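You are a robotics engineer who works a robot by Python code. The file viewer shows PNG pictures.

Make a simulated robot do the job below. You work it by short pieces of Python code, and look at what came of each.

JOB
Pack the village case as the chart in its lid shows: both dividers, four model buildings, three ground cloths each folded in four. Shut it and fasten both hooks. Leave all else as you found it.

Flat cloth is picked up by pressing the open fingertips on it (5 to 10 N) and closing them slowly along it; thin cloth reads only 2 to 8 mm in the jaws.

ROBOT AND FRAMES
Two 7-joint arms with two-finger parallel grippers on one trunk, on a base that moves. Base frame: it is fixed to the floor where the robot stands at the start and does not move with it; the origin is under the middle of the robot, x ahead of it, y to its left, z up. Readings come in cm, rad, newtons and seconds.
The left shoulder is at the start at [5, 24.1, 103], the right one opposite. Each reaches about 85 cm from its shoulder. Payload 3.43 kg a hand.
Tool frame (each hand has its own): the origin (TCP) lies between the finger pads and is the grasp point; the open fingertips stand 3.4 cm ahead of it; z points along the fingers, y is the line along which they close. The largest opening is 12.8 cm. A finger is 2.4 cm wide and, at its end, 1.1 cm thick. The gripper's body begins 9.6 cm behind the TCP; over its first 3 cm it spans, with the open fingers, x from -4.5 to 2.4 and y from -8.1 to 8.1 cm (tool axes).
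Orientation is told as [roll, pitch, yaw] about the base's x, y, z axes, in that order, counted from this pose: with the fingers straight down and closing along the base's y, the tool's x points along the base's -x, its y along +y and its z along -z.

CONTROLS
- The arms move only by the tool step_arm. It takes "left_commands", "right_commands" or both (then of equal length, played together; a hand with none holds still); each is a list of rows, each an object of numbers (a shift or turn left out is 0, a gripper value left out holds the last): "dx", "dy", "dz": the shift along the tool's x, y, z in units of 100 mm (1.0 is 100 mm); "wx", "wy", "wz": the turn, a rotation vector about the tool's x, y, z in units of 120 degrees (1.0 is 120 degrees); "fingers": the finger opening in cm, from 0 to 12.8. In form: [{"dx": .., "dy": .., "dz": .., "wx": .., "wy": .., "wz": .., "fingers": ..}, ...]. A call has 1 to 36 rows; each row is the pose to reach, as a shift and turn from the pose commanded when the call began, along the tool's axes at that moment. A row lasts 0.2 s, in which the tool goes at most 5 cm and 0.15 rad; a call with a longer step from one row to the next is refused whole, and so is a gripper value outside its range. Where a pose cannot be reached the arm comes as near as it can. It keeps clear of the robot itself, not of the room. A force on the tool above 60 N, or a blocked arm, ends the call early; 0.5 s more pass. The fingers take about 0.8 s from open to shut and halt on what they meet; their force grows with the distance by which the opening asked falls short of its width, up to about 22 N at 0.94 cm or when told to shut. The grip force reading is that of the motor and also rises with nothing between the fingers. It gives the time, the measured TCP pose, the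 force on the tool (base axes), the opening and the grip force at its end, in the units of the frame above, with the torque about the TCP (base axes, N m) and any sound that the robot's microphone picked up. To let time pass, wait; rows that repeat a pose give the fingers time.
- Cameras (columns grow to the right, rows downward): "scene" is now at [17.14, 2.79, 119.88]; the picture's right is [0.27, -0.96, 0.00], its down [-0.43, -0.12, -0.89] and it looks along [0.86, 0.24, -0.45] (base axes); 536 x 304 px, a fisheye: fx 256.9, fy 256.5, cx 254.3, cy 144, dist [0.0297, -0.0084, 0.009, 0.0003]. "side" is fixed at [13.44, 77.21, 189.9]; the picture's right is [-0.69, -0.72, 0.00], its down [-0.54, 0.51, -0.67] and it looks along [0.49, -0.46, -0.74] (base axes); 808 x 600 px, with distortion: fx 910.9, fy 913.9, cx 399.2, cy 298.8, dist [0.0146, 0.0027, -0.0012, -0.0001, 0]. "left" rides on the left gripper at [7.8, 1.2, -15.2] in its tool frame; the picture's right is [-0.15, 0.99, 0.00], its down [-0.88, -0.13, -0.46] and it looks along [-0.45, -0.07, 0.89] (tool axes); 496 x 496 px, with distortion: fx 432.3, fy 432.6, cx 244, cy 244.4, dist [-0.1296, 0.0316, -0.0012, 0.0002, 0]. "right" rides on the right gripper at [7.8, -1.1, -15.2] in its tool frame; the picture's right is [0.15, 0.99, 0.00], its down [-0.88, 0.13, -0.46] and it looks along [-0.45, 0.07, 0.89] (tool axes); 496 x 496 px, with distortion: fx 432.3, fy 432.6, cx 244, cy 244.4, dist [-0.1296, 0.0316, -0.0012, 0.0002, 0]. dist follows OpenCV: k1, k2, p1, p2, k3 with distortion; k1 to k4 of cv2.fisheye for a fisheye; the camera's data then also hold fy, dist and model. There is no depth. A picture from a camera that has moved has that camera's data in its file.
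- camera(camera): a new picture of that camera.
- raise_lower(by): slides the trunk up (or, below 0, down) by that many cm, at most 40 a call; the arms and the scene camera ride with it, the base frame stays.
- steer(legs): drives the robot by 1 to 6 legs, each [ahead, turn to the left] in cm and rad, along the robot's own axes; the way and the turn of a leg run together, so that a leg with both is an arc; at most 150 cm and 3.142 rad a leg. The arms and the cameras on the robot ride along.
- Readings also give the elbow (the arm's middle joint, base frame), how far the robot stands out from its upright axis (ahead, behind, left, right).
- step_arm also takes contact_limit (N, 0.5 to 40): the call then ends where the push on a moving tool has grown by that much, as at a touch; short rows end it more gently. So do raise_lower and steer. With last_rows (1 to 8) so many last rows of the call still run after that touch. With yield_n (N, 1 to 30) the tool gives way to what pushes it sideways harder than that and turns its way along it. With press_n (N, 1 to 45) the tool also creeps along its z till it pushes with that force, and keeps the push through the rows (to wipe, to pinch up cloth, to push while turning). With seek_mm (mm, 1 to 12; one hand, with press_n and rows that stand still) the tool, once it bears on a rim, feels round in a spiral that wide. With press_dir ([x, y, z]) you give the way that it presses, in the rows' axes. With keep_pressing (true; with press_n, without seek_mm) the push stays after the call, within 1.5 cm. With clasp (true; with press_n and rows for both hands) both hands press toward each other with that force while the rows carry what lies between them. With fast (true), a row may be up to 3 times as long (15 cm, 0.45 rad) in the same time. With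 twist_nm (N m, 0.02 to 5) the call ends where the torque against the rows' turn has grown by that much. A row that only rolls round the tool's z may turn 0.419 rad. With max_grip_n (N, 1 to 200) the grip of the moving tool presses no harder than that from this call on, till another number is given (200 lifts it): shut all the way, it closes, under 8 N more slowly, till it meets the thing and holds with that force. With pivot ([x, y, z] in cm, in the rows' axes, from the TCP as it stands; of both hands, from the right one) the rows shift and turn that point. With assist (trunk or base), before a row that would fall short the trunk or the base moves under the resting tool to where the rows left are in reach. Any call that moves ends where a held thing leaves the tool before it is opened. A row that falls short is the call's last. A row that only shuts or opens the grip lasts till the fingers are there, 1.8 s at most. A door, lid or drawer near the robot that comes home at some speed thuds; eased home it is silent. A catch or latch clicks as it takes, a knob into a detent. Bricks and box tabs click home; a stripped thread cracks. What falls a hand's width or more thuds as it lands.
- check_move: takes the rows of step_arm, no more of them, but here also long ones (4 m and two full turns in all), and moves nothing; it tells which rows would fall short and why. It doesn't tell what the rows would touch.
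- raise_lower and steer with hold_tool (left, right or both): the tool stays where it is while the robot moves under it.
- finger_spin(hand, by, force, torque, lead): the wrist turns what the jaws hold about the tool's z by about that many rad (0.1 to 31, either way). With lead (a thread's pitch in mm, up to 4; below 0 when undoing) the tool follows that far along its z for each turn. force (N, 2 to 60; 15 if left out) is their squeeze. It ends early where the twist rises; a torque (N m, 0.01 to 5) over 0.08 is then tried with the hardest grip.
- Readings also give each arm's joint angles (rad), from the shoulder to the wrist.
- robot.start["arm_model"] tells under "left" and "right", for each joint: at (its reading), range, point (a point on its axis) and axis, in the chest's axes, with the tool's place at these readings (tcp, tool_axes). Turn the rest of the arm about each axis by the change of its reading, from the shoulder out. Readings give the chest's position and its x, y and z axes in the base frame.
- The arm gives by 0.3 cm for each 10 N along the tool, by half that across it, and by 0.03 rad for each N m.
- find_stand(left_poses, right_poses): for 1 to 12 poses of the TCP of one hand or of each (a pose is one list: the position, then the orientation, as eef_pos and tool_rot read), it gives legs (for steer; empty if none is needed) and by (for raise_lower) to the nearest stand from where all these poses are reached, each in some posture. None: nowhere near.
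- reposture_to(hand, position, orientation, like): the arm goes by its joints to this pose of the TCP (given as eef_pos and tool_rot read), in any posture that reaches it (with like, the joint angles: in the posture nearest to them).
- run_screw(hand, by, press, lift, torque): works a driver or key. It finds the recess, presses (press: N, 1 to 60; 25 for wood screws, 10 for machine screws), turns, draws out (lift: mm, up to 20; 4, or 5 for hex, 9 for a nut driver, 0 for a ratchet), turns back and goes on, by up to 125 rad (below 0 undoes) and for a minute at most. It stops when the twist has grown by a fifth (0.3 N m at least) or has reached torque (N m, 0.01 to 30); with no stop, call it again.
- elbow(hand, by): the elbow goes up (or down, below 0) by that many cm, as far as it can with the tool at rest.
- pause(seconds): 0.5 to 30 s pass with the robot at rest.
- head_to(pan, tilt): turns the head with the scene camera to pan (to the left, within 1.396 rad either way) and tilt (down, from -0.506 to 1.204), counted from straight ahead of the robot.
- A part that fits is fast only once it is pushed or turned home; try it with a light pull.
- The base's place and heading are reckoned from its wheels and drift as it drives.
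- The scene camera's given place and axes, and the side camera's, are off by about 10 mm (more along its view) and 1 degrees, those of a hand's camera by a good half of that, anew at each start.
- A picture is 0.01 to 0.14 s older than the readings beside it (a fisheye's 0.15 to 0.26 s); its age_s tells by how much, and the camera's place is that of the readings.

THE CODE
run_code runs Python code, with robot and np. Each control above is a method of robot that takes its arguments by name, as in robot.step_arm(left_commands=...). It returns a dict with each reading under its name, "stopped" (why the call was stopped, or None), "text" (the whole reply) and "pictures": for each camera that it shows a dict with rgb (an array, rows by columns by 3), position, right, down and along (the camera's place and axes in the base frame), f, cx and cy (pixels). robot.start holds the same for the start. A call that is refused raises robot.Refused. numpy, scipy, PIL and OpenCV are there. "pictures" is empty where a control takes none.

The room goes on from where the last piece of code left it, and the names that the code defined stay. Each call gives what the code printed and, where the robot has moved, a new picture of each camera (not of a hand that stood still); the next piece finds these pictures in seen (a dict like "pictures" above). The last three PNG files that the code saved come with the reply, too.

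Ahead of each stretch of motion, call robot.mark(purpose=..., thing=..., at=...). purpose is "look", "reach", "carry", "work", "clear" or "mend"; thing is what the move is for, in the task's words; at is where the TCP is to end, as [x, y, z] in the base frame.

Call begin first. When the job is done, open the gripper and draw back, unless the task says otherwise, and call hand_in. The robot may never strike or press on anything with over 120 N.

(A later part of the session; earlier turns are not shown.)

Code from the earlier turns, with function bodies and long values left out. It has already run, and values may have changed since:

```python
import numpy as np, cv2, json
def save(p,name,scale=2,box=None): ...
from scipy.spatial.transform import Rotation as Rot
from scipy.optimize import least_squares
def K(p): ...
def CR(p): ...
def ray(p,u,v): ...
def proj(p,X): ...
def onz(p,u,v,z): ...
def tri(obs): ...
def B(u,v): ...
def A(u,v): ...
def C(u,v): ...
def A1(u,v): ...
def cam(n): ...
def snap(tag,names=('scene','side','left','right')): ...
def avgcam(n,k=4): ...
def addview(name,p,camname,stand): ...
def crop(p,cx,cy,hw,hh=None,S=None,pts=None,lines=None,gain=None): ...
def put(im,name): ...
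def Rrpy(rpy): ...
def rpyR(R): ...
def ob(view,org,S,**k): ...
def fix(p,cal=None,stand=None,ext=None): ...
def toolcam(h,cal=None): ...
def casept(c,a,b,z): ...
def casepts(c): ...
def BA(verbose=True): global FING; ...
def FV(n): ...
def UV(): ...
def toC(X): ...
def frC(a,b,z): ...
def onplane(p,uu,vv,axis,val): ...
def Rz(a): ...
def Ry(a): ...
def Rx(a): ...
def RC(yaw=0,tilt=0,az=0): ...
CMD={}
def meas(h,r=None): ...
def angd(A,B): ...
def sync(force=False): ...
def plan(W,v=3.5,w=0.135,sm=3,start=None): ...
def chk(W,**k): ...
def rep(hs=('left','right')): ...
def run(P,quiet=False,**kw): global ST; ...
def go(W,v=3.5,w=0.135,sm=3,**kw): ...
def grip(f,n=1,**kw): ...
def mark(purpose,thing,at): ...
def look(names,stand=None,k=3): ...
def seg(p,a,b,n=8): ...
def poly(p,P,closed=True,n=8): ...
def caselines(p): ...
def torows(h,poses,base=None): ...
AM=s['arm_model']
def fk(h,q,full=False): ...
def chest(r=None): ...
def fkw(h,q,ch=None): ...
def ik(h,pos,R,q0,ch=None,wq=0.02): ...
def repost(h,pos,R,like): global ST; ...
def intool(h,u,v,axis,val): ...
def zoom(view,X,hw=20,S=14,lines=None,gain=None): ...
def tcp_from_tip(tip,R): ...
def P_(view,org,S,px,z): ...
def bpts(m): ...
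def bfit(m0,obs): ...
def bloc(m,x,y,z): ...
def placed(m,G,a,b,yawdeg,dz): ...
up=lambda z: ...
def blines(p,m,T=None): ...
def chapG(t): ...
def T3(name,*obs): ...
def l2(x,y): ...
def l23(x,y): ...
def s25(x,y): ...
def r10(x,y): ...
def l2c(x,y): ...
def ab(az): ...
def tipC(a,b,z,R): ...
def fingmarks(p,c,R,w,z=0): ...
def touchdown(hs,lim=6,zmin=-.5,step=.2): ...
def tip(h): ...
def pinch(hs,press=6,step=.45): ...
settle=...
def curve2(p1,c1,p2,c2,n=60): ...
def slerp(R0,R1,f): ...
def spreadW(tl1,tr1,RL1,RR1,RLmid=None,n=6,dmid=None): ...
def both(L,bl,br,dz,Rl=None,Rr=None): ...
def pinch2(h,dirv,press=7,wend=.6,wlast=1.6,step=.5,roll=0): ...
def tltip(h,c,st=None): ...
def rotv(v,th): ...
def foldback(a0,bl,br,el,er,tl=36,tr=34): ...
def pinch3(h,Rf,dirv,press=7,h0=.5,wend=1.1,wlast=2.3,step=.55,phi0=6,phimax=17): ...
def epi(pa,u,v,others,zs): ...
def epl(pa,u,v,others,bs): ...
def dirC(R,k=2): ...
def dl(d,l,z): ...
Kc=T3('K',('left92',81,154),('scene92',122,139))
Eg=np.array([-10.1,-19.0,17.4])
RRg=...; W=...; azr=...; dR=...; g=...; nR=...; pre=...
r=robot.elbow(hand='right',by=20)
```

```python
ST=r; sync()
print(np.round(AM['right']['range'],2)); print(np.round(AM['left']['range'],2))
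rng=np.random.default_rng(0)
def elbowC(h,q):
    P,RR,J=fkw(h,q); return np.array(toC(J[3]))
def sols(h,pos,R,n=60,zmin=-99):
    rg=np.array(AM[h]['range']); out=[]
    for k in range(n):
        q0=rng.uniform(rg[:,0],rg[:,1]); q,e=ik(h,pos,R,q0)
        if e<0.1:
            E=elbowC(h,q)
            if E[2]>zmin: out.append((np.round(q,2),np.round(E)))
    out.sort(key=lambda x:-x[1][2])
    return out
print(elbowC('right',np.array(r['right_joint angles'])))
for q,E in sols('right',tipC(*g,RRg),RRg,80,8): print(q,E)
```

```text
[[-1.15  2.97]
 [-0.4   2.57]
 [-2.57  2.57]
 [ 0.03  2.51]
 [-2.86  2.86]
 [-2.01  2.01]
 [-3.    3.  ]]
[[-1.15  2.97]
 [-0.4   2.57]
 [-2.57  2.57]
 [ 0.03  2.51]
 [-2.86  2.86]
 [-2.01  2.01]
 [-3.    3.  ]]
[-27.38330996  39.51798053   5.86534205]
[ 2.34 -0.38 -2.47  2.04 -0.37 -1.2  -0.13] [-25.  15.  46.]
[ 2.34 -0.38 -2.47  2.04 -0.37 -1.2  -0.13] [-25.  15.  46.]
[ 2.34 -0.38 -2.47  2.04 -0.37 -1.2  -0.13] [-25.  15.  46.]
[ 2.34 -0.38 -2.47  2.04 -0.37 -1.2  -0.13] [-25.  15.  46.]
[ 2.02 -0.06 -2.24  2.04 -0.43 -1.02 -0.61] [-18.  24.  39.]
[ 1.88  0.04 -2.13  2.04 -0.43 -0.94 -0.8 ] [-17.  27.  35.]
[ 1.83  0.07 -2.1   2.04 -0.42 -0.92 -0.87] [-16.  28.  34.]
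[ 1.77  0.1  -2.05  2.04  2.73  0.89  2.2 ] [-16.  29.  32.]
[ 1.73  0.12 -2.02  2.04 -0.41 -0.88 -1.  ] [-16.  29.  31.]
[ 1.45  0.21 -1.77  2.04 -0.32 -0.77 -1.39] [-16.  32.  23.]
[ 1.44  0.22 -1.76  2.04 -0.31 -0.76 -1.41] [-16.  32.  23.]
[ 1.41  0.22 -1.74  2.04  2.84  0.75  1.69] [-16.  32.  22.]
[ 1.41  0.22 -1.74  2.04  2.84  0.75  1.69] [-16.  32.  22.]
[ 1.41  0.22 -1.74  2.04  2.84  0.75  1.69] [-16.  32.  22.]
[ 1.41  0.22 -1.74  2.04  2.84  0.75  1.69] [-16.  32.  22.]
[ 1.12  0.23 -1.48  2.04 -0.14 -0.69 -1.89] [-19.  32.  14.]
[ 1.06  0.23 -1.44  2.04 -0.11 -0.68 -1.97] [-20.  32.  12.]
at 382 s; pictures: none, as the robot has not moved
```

```python
qn=np.array(r['right_joint angles'])
for back,zz in [(9,1.5),(12,2.5)]:
    tp=g-back*dR+np.array([0,0,zz])
    q1,e=ik('right',tipC(*tp,RRg),RRg,np.array([1.8,0.3,-2.0,2.2,-0.5,-0.7,-0.8]))
    print(np.round(tp,1),np.round(q1,2),round(e,2),np.round(elbowC('right',q1)))
    for f in np.linspace(0,1,9):
        q=qn*(1-f)+q1*f; P_,R_,J=fkw('right',q)
        print('  ',round(f,2),'tip',np.round(toC(P_+3.4*R_[:,2]),1),'wrist',np.round(toC(J[5])),'elbow',np.round(toC(J[3])),'cam',np.round(toC(P_+R_@np.array([7.8,-1.1,-15.2]))))
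```

```text
[-13.6 -13.   19.1] [ 1.85  0.33 -2.1   2.37 -0.45 -0.98 -0.99] 0.0 [-17.  36.  34.]
   0.0 tip [-11.9 -11.4  17.8] wrist [-24.  13.  19.] elbow [-27.  40.   6.] cam [-21.   4.  26.]
   0.12 tip [-21.3 -15.6  20.4] wrist [-25.  11.  20.] elbow [-25.  39.   8.] cam [-25.   3.  28.]
   0.25 tip [-29.2 -16.7  23. ] wrist [-26.  10.  21.] elbow [-22.  38.  11.] cam [-28.   3.  29.]
   0.38 tip [-34.1 -16.3  25.5] wrist [-27.   9.  21.] elbow [-20.  38.  15.] cam [-30.   3.  30.]
   0.5 tip [-35.5 -16.   27.4] wrist [-27.   9.  21.] elbow [-18.  37.  18.] cam [-30.   3.  30.]
   0.62 tip [-33.6 -16.5  27.9] wrist [-27.   9.  20.] elbow [-17.  37.  22.] cam [-29.   3.  30.]
   0.75 tip [-28.9 -17.1  26.5] wrist [-27.   9.  20.] elbow [-17.  37.  26.] cam [-28.   3.  30.]
   0.88 tip [-22.  -16.5  23.2] wrist [-27.  10.  20.] elbow [-17.  36.  30.] cam [-26.   2.  29.]
   1.0 tip [-13.6 -13.   18.9] wrist [-26.  11.  20.] elbow [-17.  36.  34.] cam [-23.   3.  27.]
[-15.1 -10.3  20.2] [ 1.89  0.42 -2.12  2.47 -0.45 -0.98 -1.  ] 0.0 [-19.  38.  35.]
   0.0 tip [-11.9 -11.4  17.8] wrist [-24.  13.  19.] elbow [-27.  40.   6.] cam [-21.   4.  26.]
   0.12 tip [-21.6 -15.3  20.5] wrist [-25.  11.  20.] elbow [-25.  39.   9.] cam [-26.   3.  28.]
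   0.25 tip [-29.8 -16.   23. ] wrist [-26.  11.  21.] elbow [-22.  39.  12.] cam [-29.   3.  29.]
   0.38 tip [-34.9 -15.3  25.5] wrist [-27.  10.  21.] elbow [-20.  39.  15.] cam [-31.   4.  30.]
   0.5 tip [-36.5 -14.6  27.5] wrist [-28.  10.  21.] elbow [-19.  39.  19.] cam [-31.   5.  31.]
   0.62 tip [-34.7 -14.7  28.3] wrist [-28.  10.  21.] elbow [-18.  39.  23.] cam [-30.   5.  31.]
   0.75 tip [-30.  -15.   27.2] wrist [-28.  11.  21.] elbow [-18.  39.  27.] cam [-29.   5.  31.]
   0.88 tip [-23.1 -14.1  24.1] wrist [-28.  12.  21.] elbow [-18.  38.  31.] cam [-27.   5.  30.]
   1.0 tip [-15.1 -10.3  20. ] wrist [-28.  14.  21.] elbow [-19.  38.  35.] cam [-25.   5.  28.]
at 382 s; pictures: none, as the robot has not moved
```

```python
def swivel(h,pos,R,qs,zs):
    rg=np.array(AM[h]['range']); out=[]; q=np.array(qs)
    for z in zs:
        def f(q):
            P,RR,J=fkw(h,q); return np.r_[P-pos,20*Rot.from_matrix(RR@R.T).as_rotvec(),0.3*(toC(J[3])[2]-z),0.002*(q-qs)]
        so=least_squares(f,q); q=so.x; out.append((z,np.round(q,2).tolist()))
    return out
for azr_ in [62,70,78]:
  for tl in [75,65,55]:
    R=RC(azr_-180,tl,azr_); d=dirC(R); gg=Eg+2*d
    o=swivel('right',tipC(*gg,R),R,qn,[10,16,22,28,34])
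    print(azr_,tl,[(z,q[4],q[5]) for z,q in o])
```

```text
62 75 [(10, -2.75, 0.95), (16, -2.79, 0.86), (22, -2.85, 0.79), (28, -2.94, 0.74), (34, -3.05, 0.71)]
62 65 [(10, -2.59, 1.22), (16, -2.52, 1.08), (22, -2.5, 0.95), (28, -2.51, 0.82), (34, -2.56, 0.7)]
62 55 [(10, -2.55, 1.51), (16, -2.38, 1.32), (22, -2.27, 1.15), (28, -2.2, 0.98), (34, -2.15, 0.8)]
70 75 [(10, -2.49, 0.83), (16, -2.55, 0.69), (22, -2.68, 0.57), (28, -2.88, 0.5), (34, -3.15, 0.47)]
70 65 [(10, -2.39, 1.14), (16, -2.32, 0.95), (22, -2.31, 0.79), (28, -2.33, 0.63), (34, -2.44, 0.49)]
70 55 [(10, -2.4, 1.46), (16, -2.22, 1.24), (22, -2.11, 1.04), (28, -2.03, 0.85), (34, -1.97, 0.66)]
78 75 [(10, -2.18, 0.77), (16, -2.19, 0.57), (22, -2.31, 0.39), (28, -2.66, 0.26), (34, -3.4, 0.23)]
78 65 [(10, -2.18, 1.11), (16, -2.08, 0.88), (22, -2.03, 0.67), (28, -2.02, 0.48), (34, -2.11, 0.29)]
78 55 [(10, -2.26, 1.45), (16, -2.06, 1.19), (22, -1.92, 0.97), (28, -1.8, 0.76), (34, -1.68, 0.55)]
at 382 s; pictures: none, as the robot has not moved
```

```python
azr=65; RRg=RC(azr-180,62,azr); dR=dirC(RRg); nR=np.array([-dR[1],dR[0],0]); nR/=np.linalg.norm(nR)
Eg=np.array([-10.1,-19.0,17.2]); g=Eg+2*dR-0.3*nR; pre=g-8*dR
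W={'right':[(tipC(*pre,RRg),RRg,2.4)]}
r=chk(W)
if 'short' not in r['text']:
    mark('mend','blue ground cloth',tipC(*pre,RRg))
    r=go(W,v=2)
    print([l for l in r['text'].split('\n') if 'leant' in l or 'stop' in l])
    ez=toC(np.array(r['right_elbow']))[2]
    if ez<22:
        ST=robot.elbow(hand='right',by=float(28-ez)); rep(); print([l for l in ST['text'].split('\n') if 'leant' in l or 'stop' in l or 'reach' in l])
    settle()
    i=look(['scene','left','right'])
    print(tip('right'))
    R3=FV('right%d'%i)
    print(proj(R3,frC(*Kc)),proj(R3,frC(*Eg)))
    put(crop(R3,230,170,110,130,S=4,gain=1.4),'a.png')
    put(crop(FV('left%d'%i),90,170,80,90,S=5,gain=1.0),'b.png')
    put(crop(FV('scene%d'%i),135,130,50,40,S=10,gain=1.3),'c.png')
```

```text
6 rows: every row is in reach
t 384.1 stopped: None []
right C [-13.88 -11.4   21.41] rpy [  -0.3   62.1 -115.3] F [-1.2, -0.5, -0.4] w 2.23 g 0.0 q [1.18, 0.215, -1.031, 2.201, -2.297, 1.262, 0.614] elb [-18.  32.  16.]
['the right forearm leant on something, up to 6 N', 'stops so far: 1']
t 385.7 stopped: None []
left C [ -5.07 -18.82  45.1 ] rpy [ 21.8   0.3 -89.8] F [0.8, -0.2, -3.5] w 0.18 g 22.1 q [-0.618, 2.559, 1.468, 1.281, 1.97, -1.915, -0.822] elb [-30. -36.  49.]
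right C [-13.89 -11.43  21.42] rpy [  -0.3   62.1 -115.3] F [-1.4, 0.2, -0.7] w 2.23 g 0.0 q [1.578, 0.365, -1.381, 2.201, -2.241, 0.932, 0.923] elb [-17.  37.  28.]
['stops so far: 1']
settled after 2
views 94
[-12.63 -14.15  20.04]
[[238.48110661 183.16828901]] [[237.34296997 157.34357106]]
crop origin (120, 40) scale 4
crop origin (10, 80) scale 5
crop origin (85, 90) scale 10
at 386 s; pictures: scene, right, side, a.png, b.png, c.png
```

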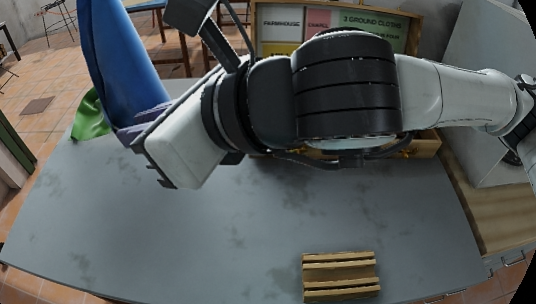

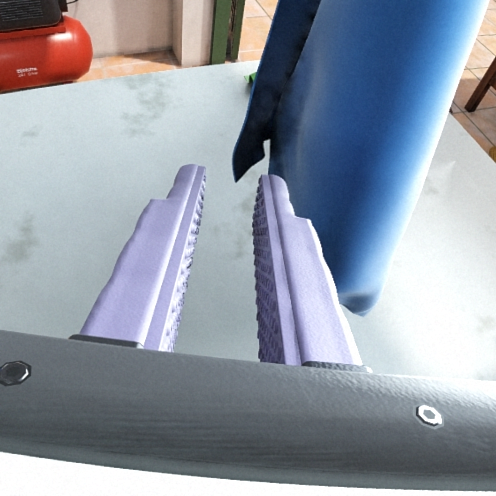

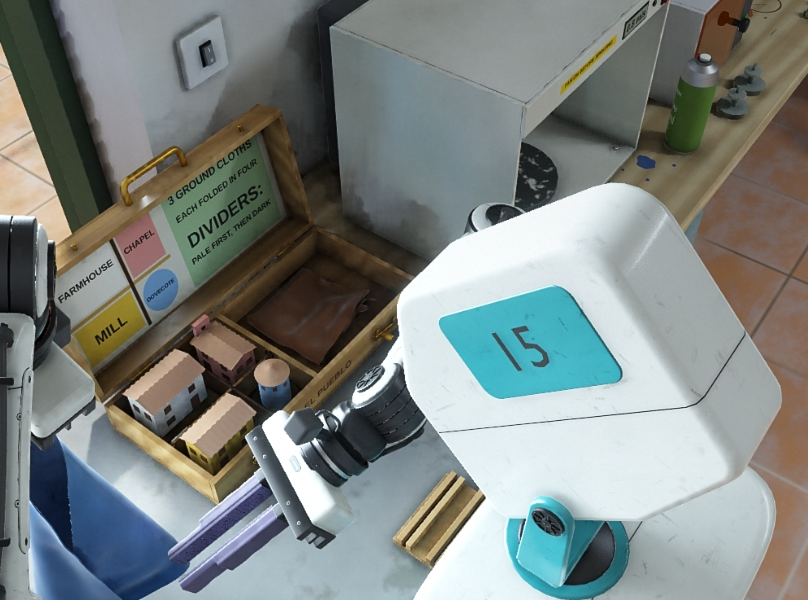

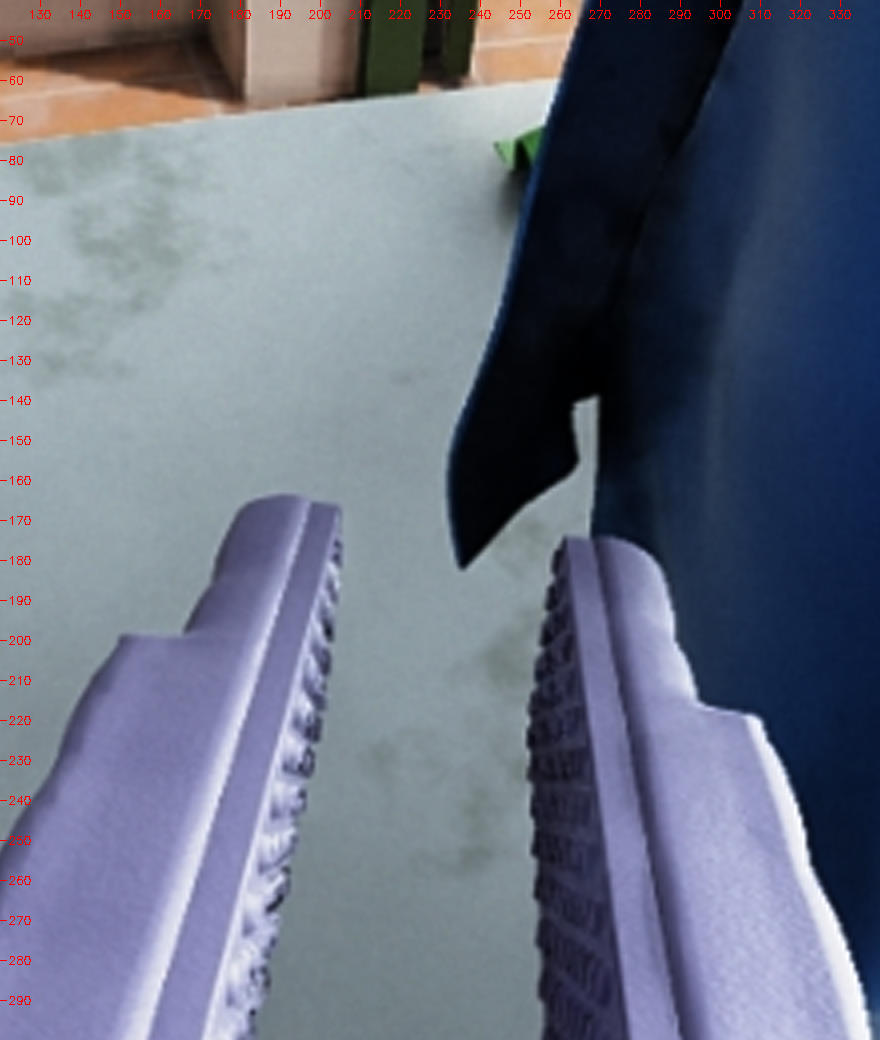

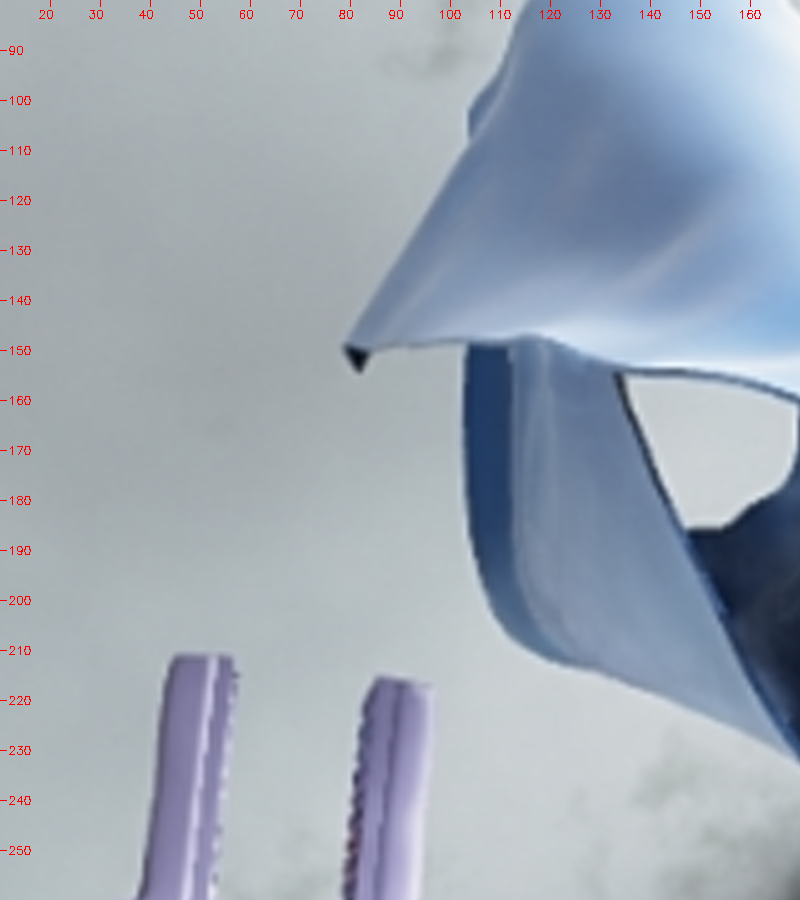

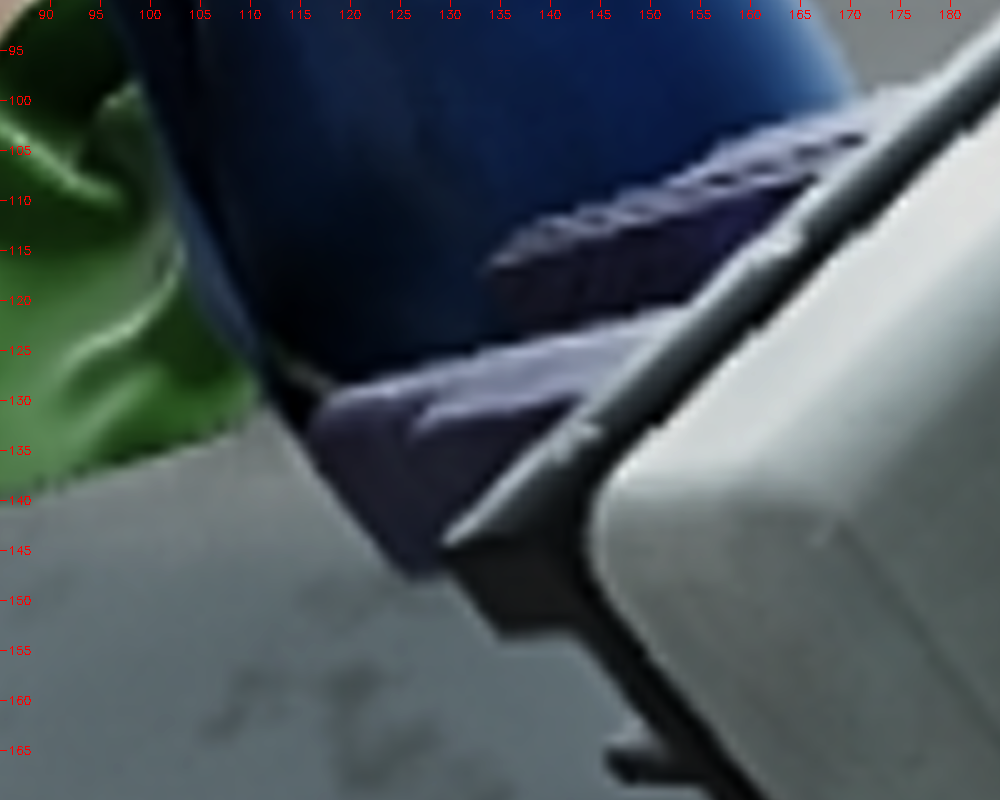

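```python
Kc=T3('K',('left94',82,154),('right94',236,182))
g=Eg+2.1*dR+0.15*nR+np.array([0,0,-0.1])
W={'right':[(tipC(*(g-3.5*dR-0.1*nR),RRg),RRg,2.2),(tipC(*g,RRg),RRg,2.2)]}
r=chk(W)
if 'short' not in r['text']:
    mark('reach','blue ground cloth',tipC(*g,RRg))
    go(W,v=1.6)
    grip({'right':0})
    i=look(['left','right'])
    print(tip('right'),tltip('right',Kc))
    put(crop(FV('right%d'%i),230,190,110,130,S=4,gain=1.4),'a.png')
    put(crop(FV('left%d'%i),90,150,80,90,S=5,gain=1.0),'b.png')
```

```text
K [-10.  -18.4  15.7] [0.18 0.18]
5 rows: every row is in reach
t 388.0 stopped: None []
right C [-10.45 -17.75  17.48] rpy [  -0.3   62.  -115.3] F [0.4, 0.0, 0.9] w 2.23 g 0.0 q [1.513, 0.175, -1.463, 1.95, -2.344, 0.852, 0.887] elb [-16.  31.  25.]
t 389.1 stopped: None []
right C [-10.45 -17.73  17.49] rpy [  -0.3   62.  -115.3] F [0.4, 0.0, 0.8] w 0.18 g 21.9 q [1.513, 0.176, -1.461, 1.95, -2.346, 0.853, 0.887] elb [-16.  31.  25.]
views 95
[ -9.18 -20.45  16.11] [-1.23  0.1  -1.81]
crop origin (120, 60) scale 4
crop origin (10, 60) scale 5
at 391 s; pictures: scene, right, side, a.png, b.png
```

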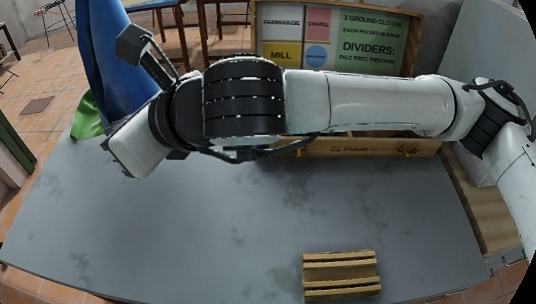

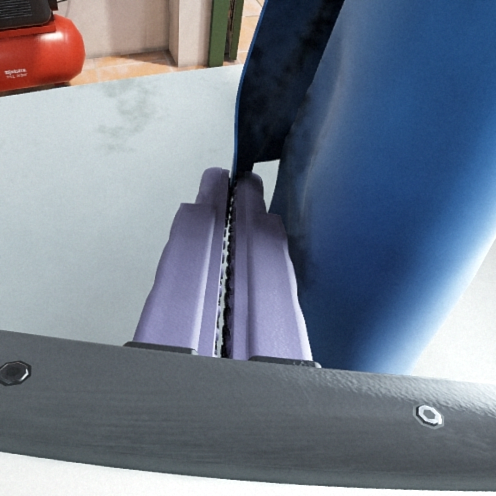

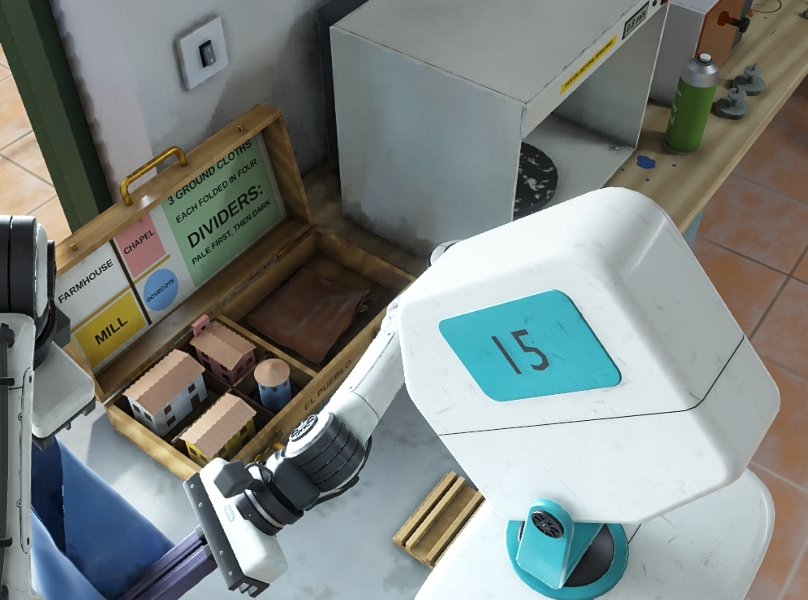

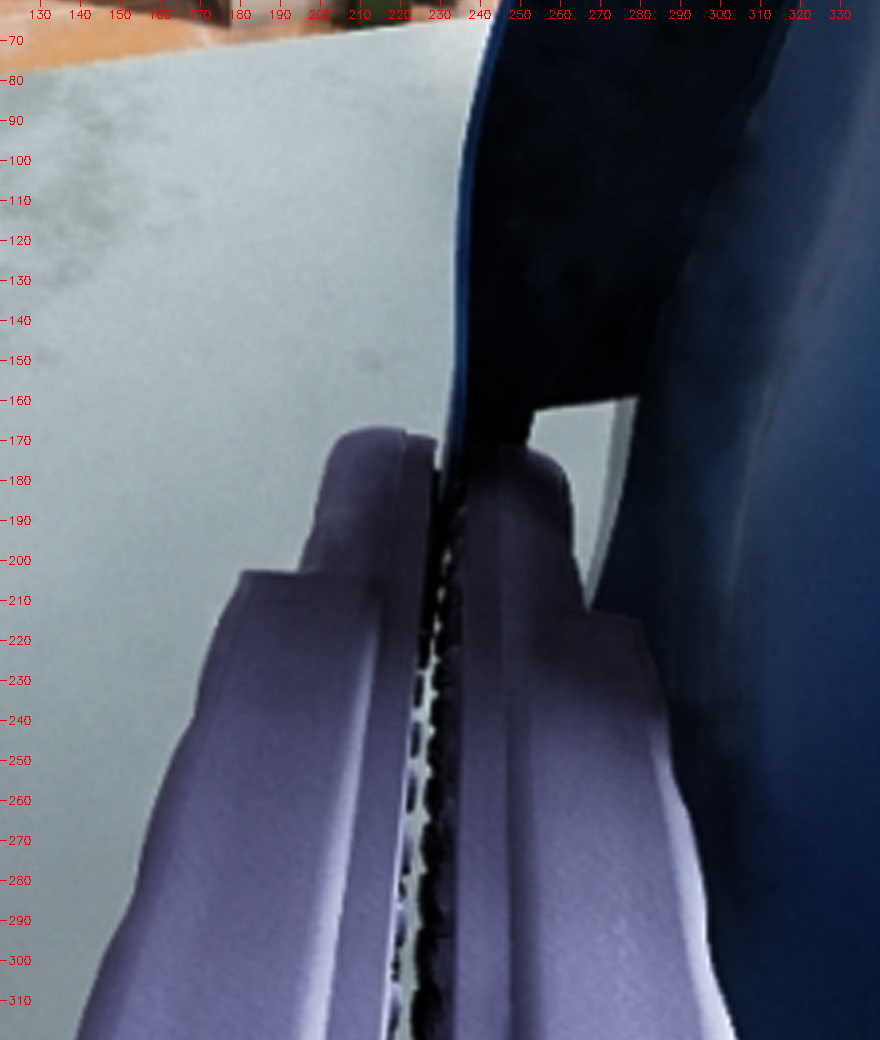

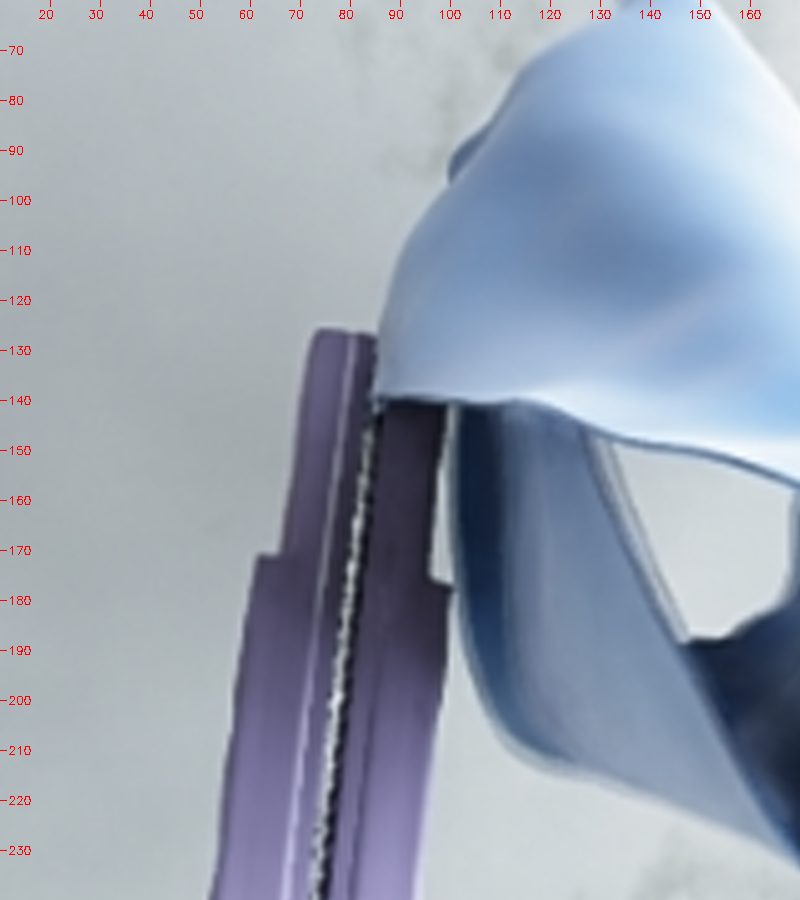

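```python
def simq(W,step=2,**k):
    P=plan(W,**k)
    for h in P:
        q=np.array(ST[h+'_joint angles']); rg=np.array(AM[h]['range']); Q=[];E=[];err=0
        for x in P[h][::step]+[P[h][-1]]:
            q,e=ik(h,x[0],x[1],q,wq=0.3); Q.append(q); E.append(elbowC(h,q)); err=max(err,e)
        Q=np.array(Q);E=np.array(E)
        m=np.minimum(Q-rg[:,0],rg[:,1]-Q).min(0)
        print(h,'margin',np.round(m,2),'min|q6|',round(np.abs(Q[:,5]).min(),2),'elbow zmin',round(E[:,2].min()),'end',np.round(Q[-1],2),np.round(E[-1]),'err',round(err,2))
def cat(*Ws):
    return {h:sum([W[h] for W in Ws],[]) for h in Ws[0]}
RLs=RC(55,35,-70); RRs=RC(-90,20,18)
def RLm(f): return RC(-90+145*f,22+13*f,-70*f)
Wsp=spreadW((-10,-27.6,35.3),(-10,-2.3,33.7),RLs,RRs,RLmid=RLm)
def both2(L,bl,br,dzl=1.6):
    W={'left':[],'right':[]}
    for a,z,v,R1,R2 in L:
        W['left'].append((tipC(a,bl,z+dzl,R1),R1,None,v)); W['right'].append((tipC(a,br,z,R2),R2,None,v))
    return W
Wlay=both2([(-15.5,30.9,1.2,RLs,RC(-90,16,30)),(-12,27,1.5,RLs,RRs),(-7,23,1.8,RC(55,35,-60),RRs),(1,15.5,1.8,RC(50,35,-55),RRs)],-28.3,-2.3)
def foldback2(a0,bl,br,el=0,er=0,dzl=1.2,Rl1=(5,45,-80),tr=30):
    W={'left':[],'right':[]}
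    for (a,z,f) in [(9.5,12.6,.25),(5.2,8.9,.5),(2.7,5.2,.75),(1.6,2.2,1)]:
        R1=RC(50+(Rl1[0]-50)*f,35+(Rl1[1]-35)*f,-55+(Rl1[2]+55)*f); R2=RC(-90,20+(tr-20)*f,10)
        W['left'].append((tipC(a0+a+(el-1.0)*f,bl,z+dzl*(1-f)+0.3,R1),R1,None)); W['right'].append((tipC(a0+a+er*f,br,z,R2),R2,None))
    return W
Wfb=foldback2(-13,-28.3,-2.3)
simq(Wsp); simq(cat(Wsp,Wlay,Wfb))
r=chk(Wsp); r=chk(cat(Wsp,Wlay,Wfb))
```

```text
left margin [0.49 0.02 1.02 0.96 0.5  0.06 1.46] min|q6| 1.74 elbow zmin 38 end [-0.6   1.97  1.31  1.46  2.37 -1.79  1.54] [-37. -49.  38.] err 0.06
right margin [0.74 0.47 1.1  0.51 0.54 0.18 2.13] min|q6| 0.86 elbow zmin 26 end [ 2.23  0.07 -1.28  1.36 -1.28  1.82 -0.17] [-22.  28.  46.] err 0.0
left margin [0.07 0.02 1.02 0.63 0.5  0.06 1.39] min|q6| 1.18 elbow zmin 26 end [-1.08  1.52  0.93  1.84  2.28 -1.18  0.11] [-45. -52.  26.] err 0.06
right margin [0.75 0.48 0.8  0.45 0.54 0.19 2.13] min|q6| 0.86 elbow zmin 26 end [ 1.77  0.08 -1.76  2.07 -1.99  1.46  0.47] [-16.  28.  32.] err 0.0
23 rows: every row is in reach
47 rows: every row is in reach
at 391 s; pictures: scene, side
```

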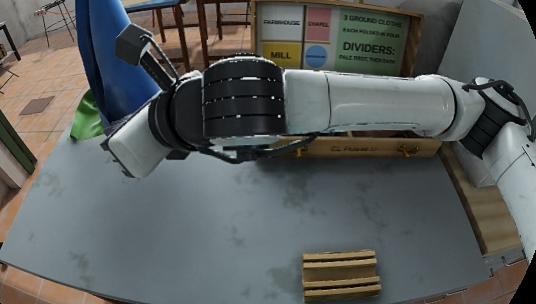

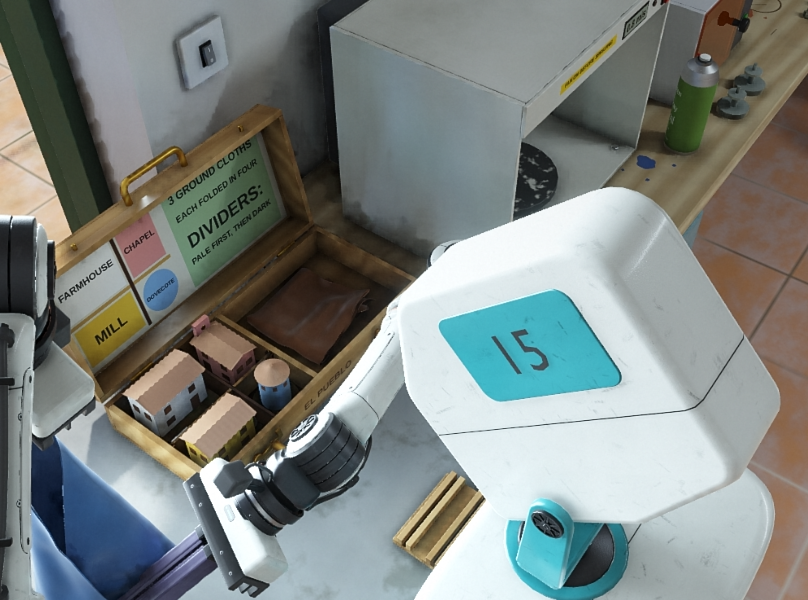

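```python
mark('work','blue ground cloth',tipC(-10,-2.3,33.7,RRs))
go(Wsp,v=2.0,w=0.11)
settle()
i=look(['scene','left','right','side'])
print(tip('left'),tip('right'))
put(crop(FV('scene%d'%i),150,130,150,130,S=4,gain=1.2),'a.png')
```

```text
t 396.9 stopped: None []
left C [-10.6  -29.43  37.85] rpy [-29.8  19.   49.8] F [-0.4, -0.5, -0.6] w 0.18 g 22.2 q [-0.433, 1.998, 1.077, 1.47, 2.431, -1.731, 1.48] elb [-39. -49.  40.]
right C [-11.06  -1.83  36.68] rpy [ 18.7   5.9 -89.3] F [-0.5, 0.5, -0.7] w 0.18 g 22.5 q [2.241, 0.079, -1.311, 1.36, -1.257, 1.806, -0.175] elb [-22.  28.  47.]
settled after 3
views 96
[ -9.93 -27.6   35.28] [-9.97 -2.17 33.69]
crop origin (0, 0) scale 4
at 398 s; pictures: scene, right, left, side, a.png
```

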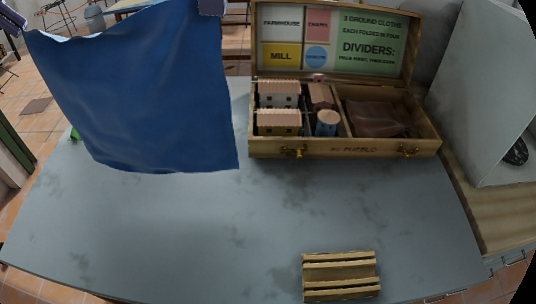

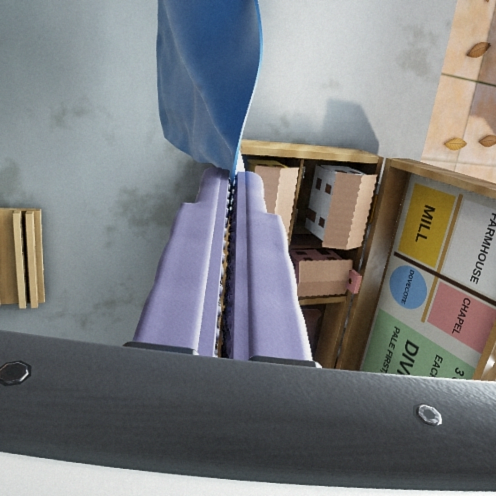

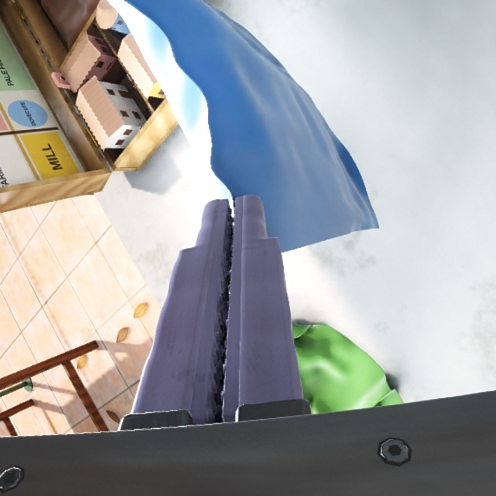

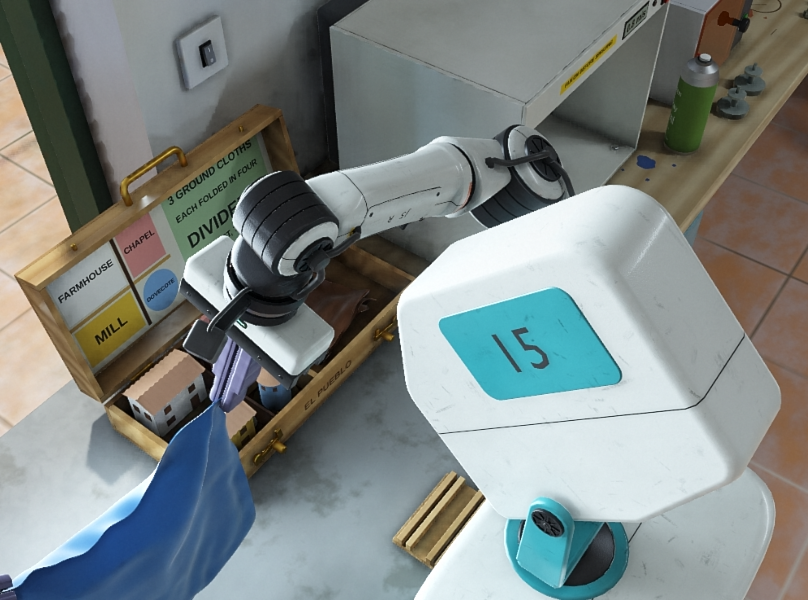

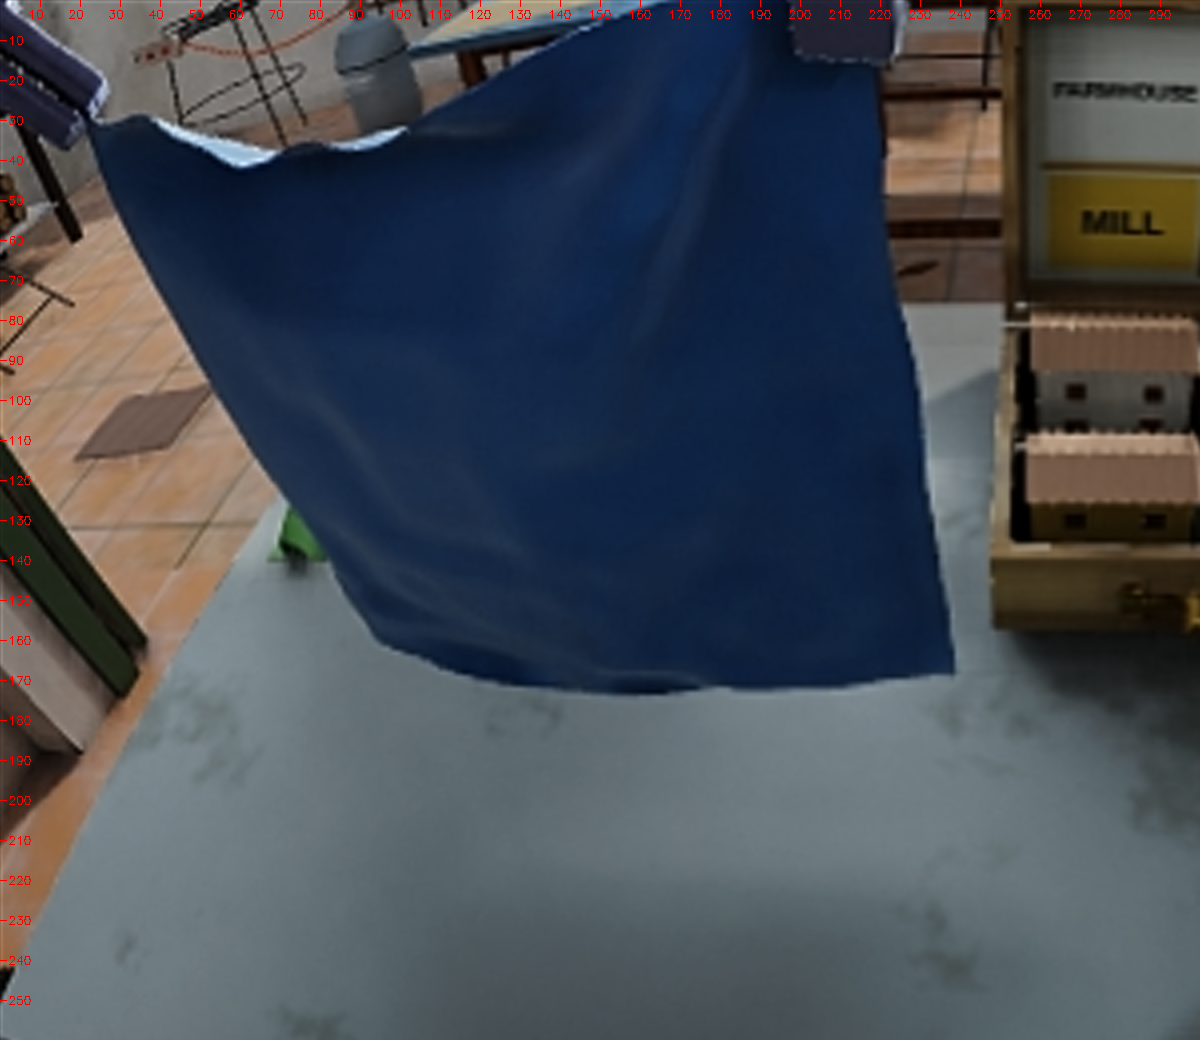

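```python
BL=T3('BL',('scene96',94,159),('left96',379,228))
BR=T3('BR',('scene96',239,168),('side96',255,515))
T3('BR',('scene96',239,168),('right96',163,135))
S6=FV('scene96')
top=[(23,30),(39,30),(60,40),(75,36),(102,32),(130,17),(157,1)]
pts=np.array([onplane(S6,u,v,0,-9.3) for u,v in top]); print(np.round(pts,1))
print(np.round(onplane(S6,219,16,0,-10),1))
put(crop(FV('side96'),130,490,130,110,S=4,gain=1.1),'a.png')
```

```text
BL [ -7.2 -30.2   6.9] [0.08 0.08]
BR [-8.2 -1.   7.2] [0.27 0.27]
BR [-8.4 -1.   7. ] [0.1 0.1]
[[ -9.3 -28.2  34.9]
 [ -9.3 -25.3  34.3]
 [ -9.3 -22.3  32.2]
 [ -9.3 -19.7  32.3]
 [ -9.3 -15.6  32.2]
 [ -9.3 -11.5  33.4]
 [ -9.3  -8.1  34.7]]
[-10.   -1.7  32.7]
crop origin (0, 380) scale 4
at 398 s; pictures: a.png
```

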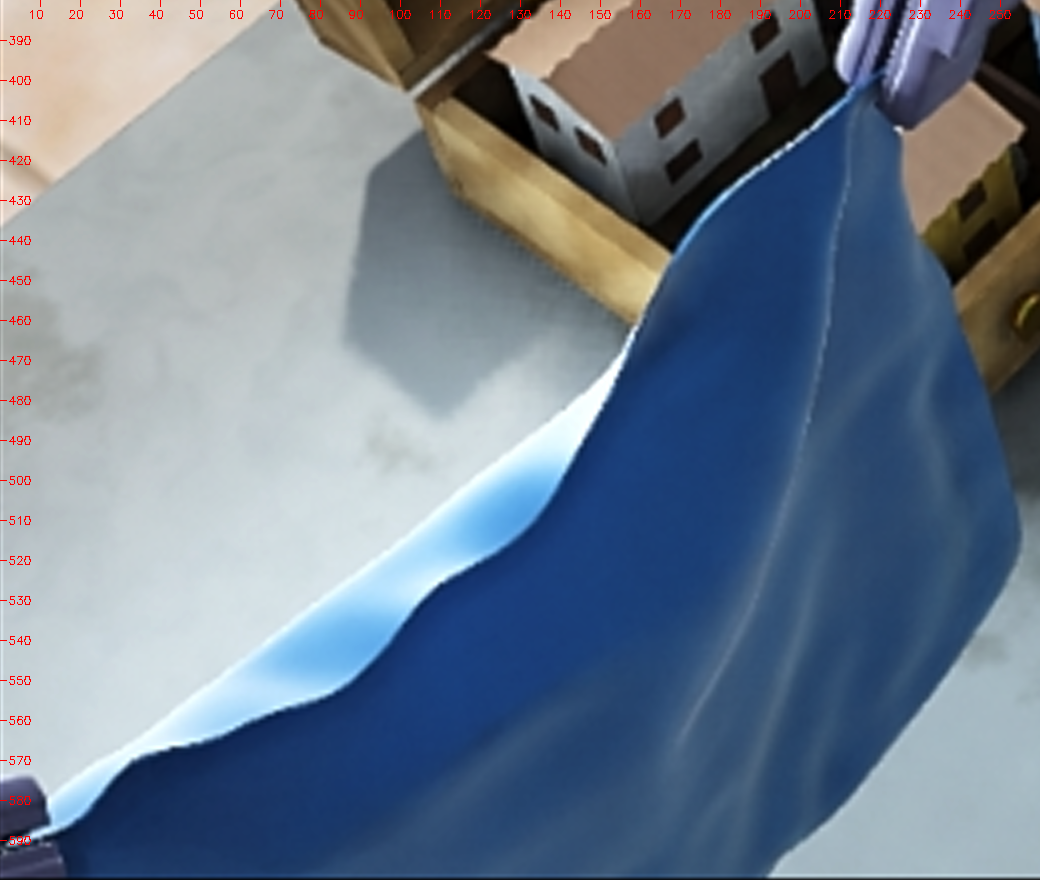

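```python
bl,br=-28.7,-2.25
Wlay=both2([(-15.5,29.8,1.2,RLs,RC(-90,16,30)),(-12.3,26.0,1.5,RLs,RRs),(-7.3,22.0,1.8,RC(55,35,-60),RRs),(0.7,14.5,1.8,RC(50,35,-55),RRs)],bl,br,1.6)
simq(Wlay); r=chk(Wlay)
if 'short' not in r['text']:
    mark('work','blue ground cloth',tipC(0.7,br,14.5,RRs))
    go(Wlay)
    i=look(['scene','left','right','side'])
    print(tip('left'),tip('right'))
    put(crop(FV('scene%d'%i),160,170,130,90,S=5,gain=1.2),'a.png')
```

```text
left margin [0.39 0.58 1.48 0.75 0.43 0.25 1.43] min|q6| 1.17 elbow zmin 33 end [-0.76  1.9   0.91  1.65  2.18 -1.17  1.17] [-37. -50.  35.] err 0.0
right margin [0.73 0.48 0.99 0.85 1.31 0.21 2.77] min|q6| 1.46 elbow zmin 37 end [ 1.9   0.12 -1.57  1.45 -1.55  1.46 -0.23] [-17.  29.  37.] err 0.0
21 rows: every row is in reach
t 402.6 stopped: None []
left C [ -0.36 -30.25  18.62] rpy [-33.9   8.6  47.6] F [0.0, -0.5, -0.7] w 0.18 g 22.4 q [-0.749, 1.909, 0.895, 1.653, 2.189, -1.169, 1.171] elb [-37. -50.  35.]
right C [-0.41 -1.7  17.37] rpy [ 19.    6.  -89.2] F [-1.3, -0.7, -0.9] w 0.18 g 21.9 q [1.895, 0.129, -1.576, 1.457, -1.55, 1.459, -0.23] elb [-17.  29.  37.]
views 97
[  0.76 -28.66  16.04] [ 0.7  -2.05 14.39]
crop origin (30, 80) scale 5
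at 403 s; pictures: scene, right, left, side, a.png
```

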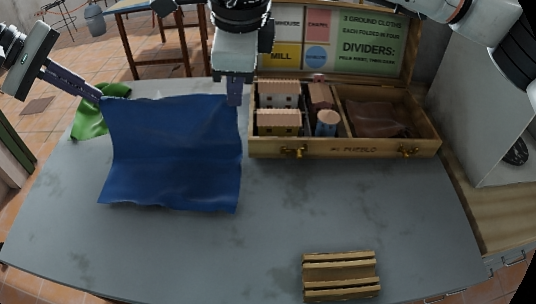

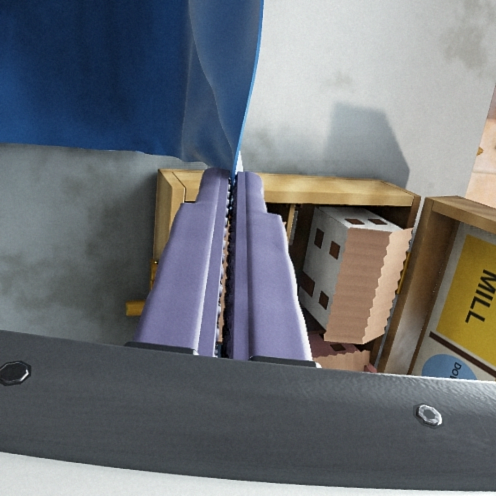

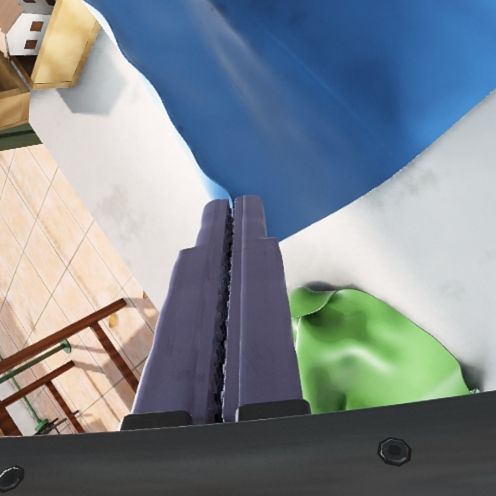

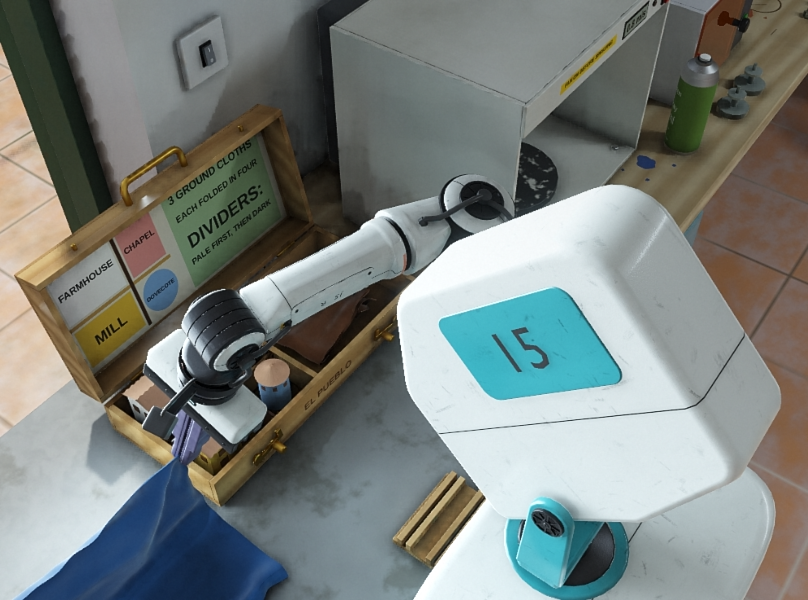

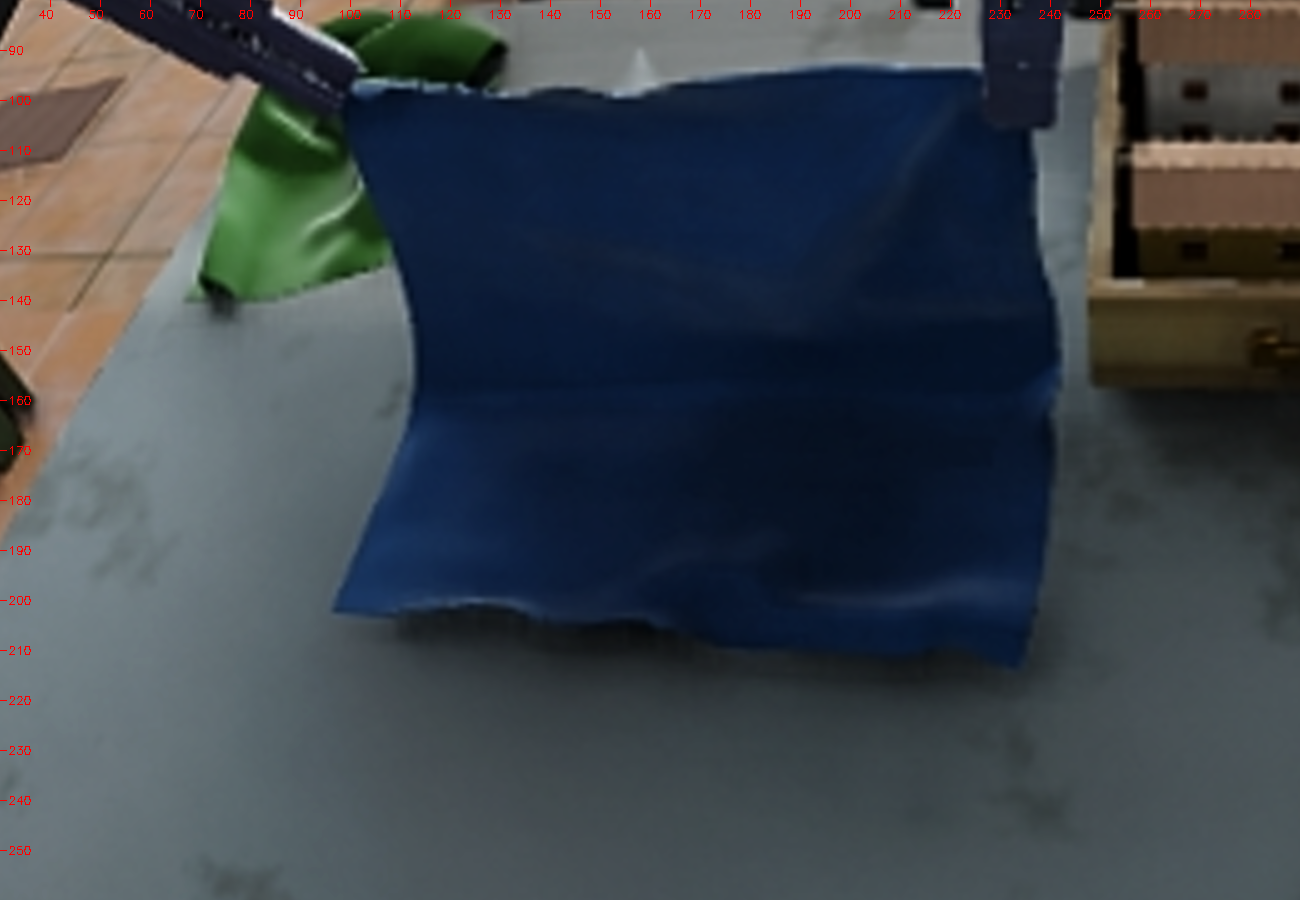

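```python
S7=FV('scene97')
for uv in [(97,202),(234,213),(170,209),(130,202),(113,160),(241,160)]:
    print(uv,np.round(onplane(S7,*uv,2,0.0),1),np.round(onplane(S7,*uv,2,0.8),1))
T3('NR',('scene97',234,213),('side97',288,577))
put(crop(FV('side97'),200,520,110,80,S=5,gain=1.2),'a.png')
```

```text
(97, 202) [-12.9 -30.6   0. ] [-13.3 -30.    0.8]
(234, 213) [-13.1  -2.1   0. ] [-13.6  -2.    0.8]
(170, 209) [-12.9 -14.1   0. ] [-13.4 -13.8   0.8]
(130, 202) [-12.1 -22.8   0. ] [-12.6 -22.4   0.8]
(113, 160) [ -1.6 -31.2   0. ] [ -2.2 -30.5   0.8]
(241, 160) [-0.7 -1.5  0. ] [-1.4 -1.5  0.8]
NR [-13.4  -2.1   0.1] [0.15 0.15]
crop origin (90, 440) scale 5
at 403 s; pictures: a.png
```

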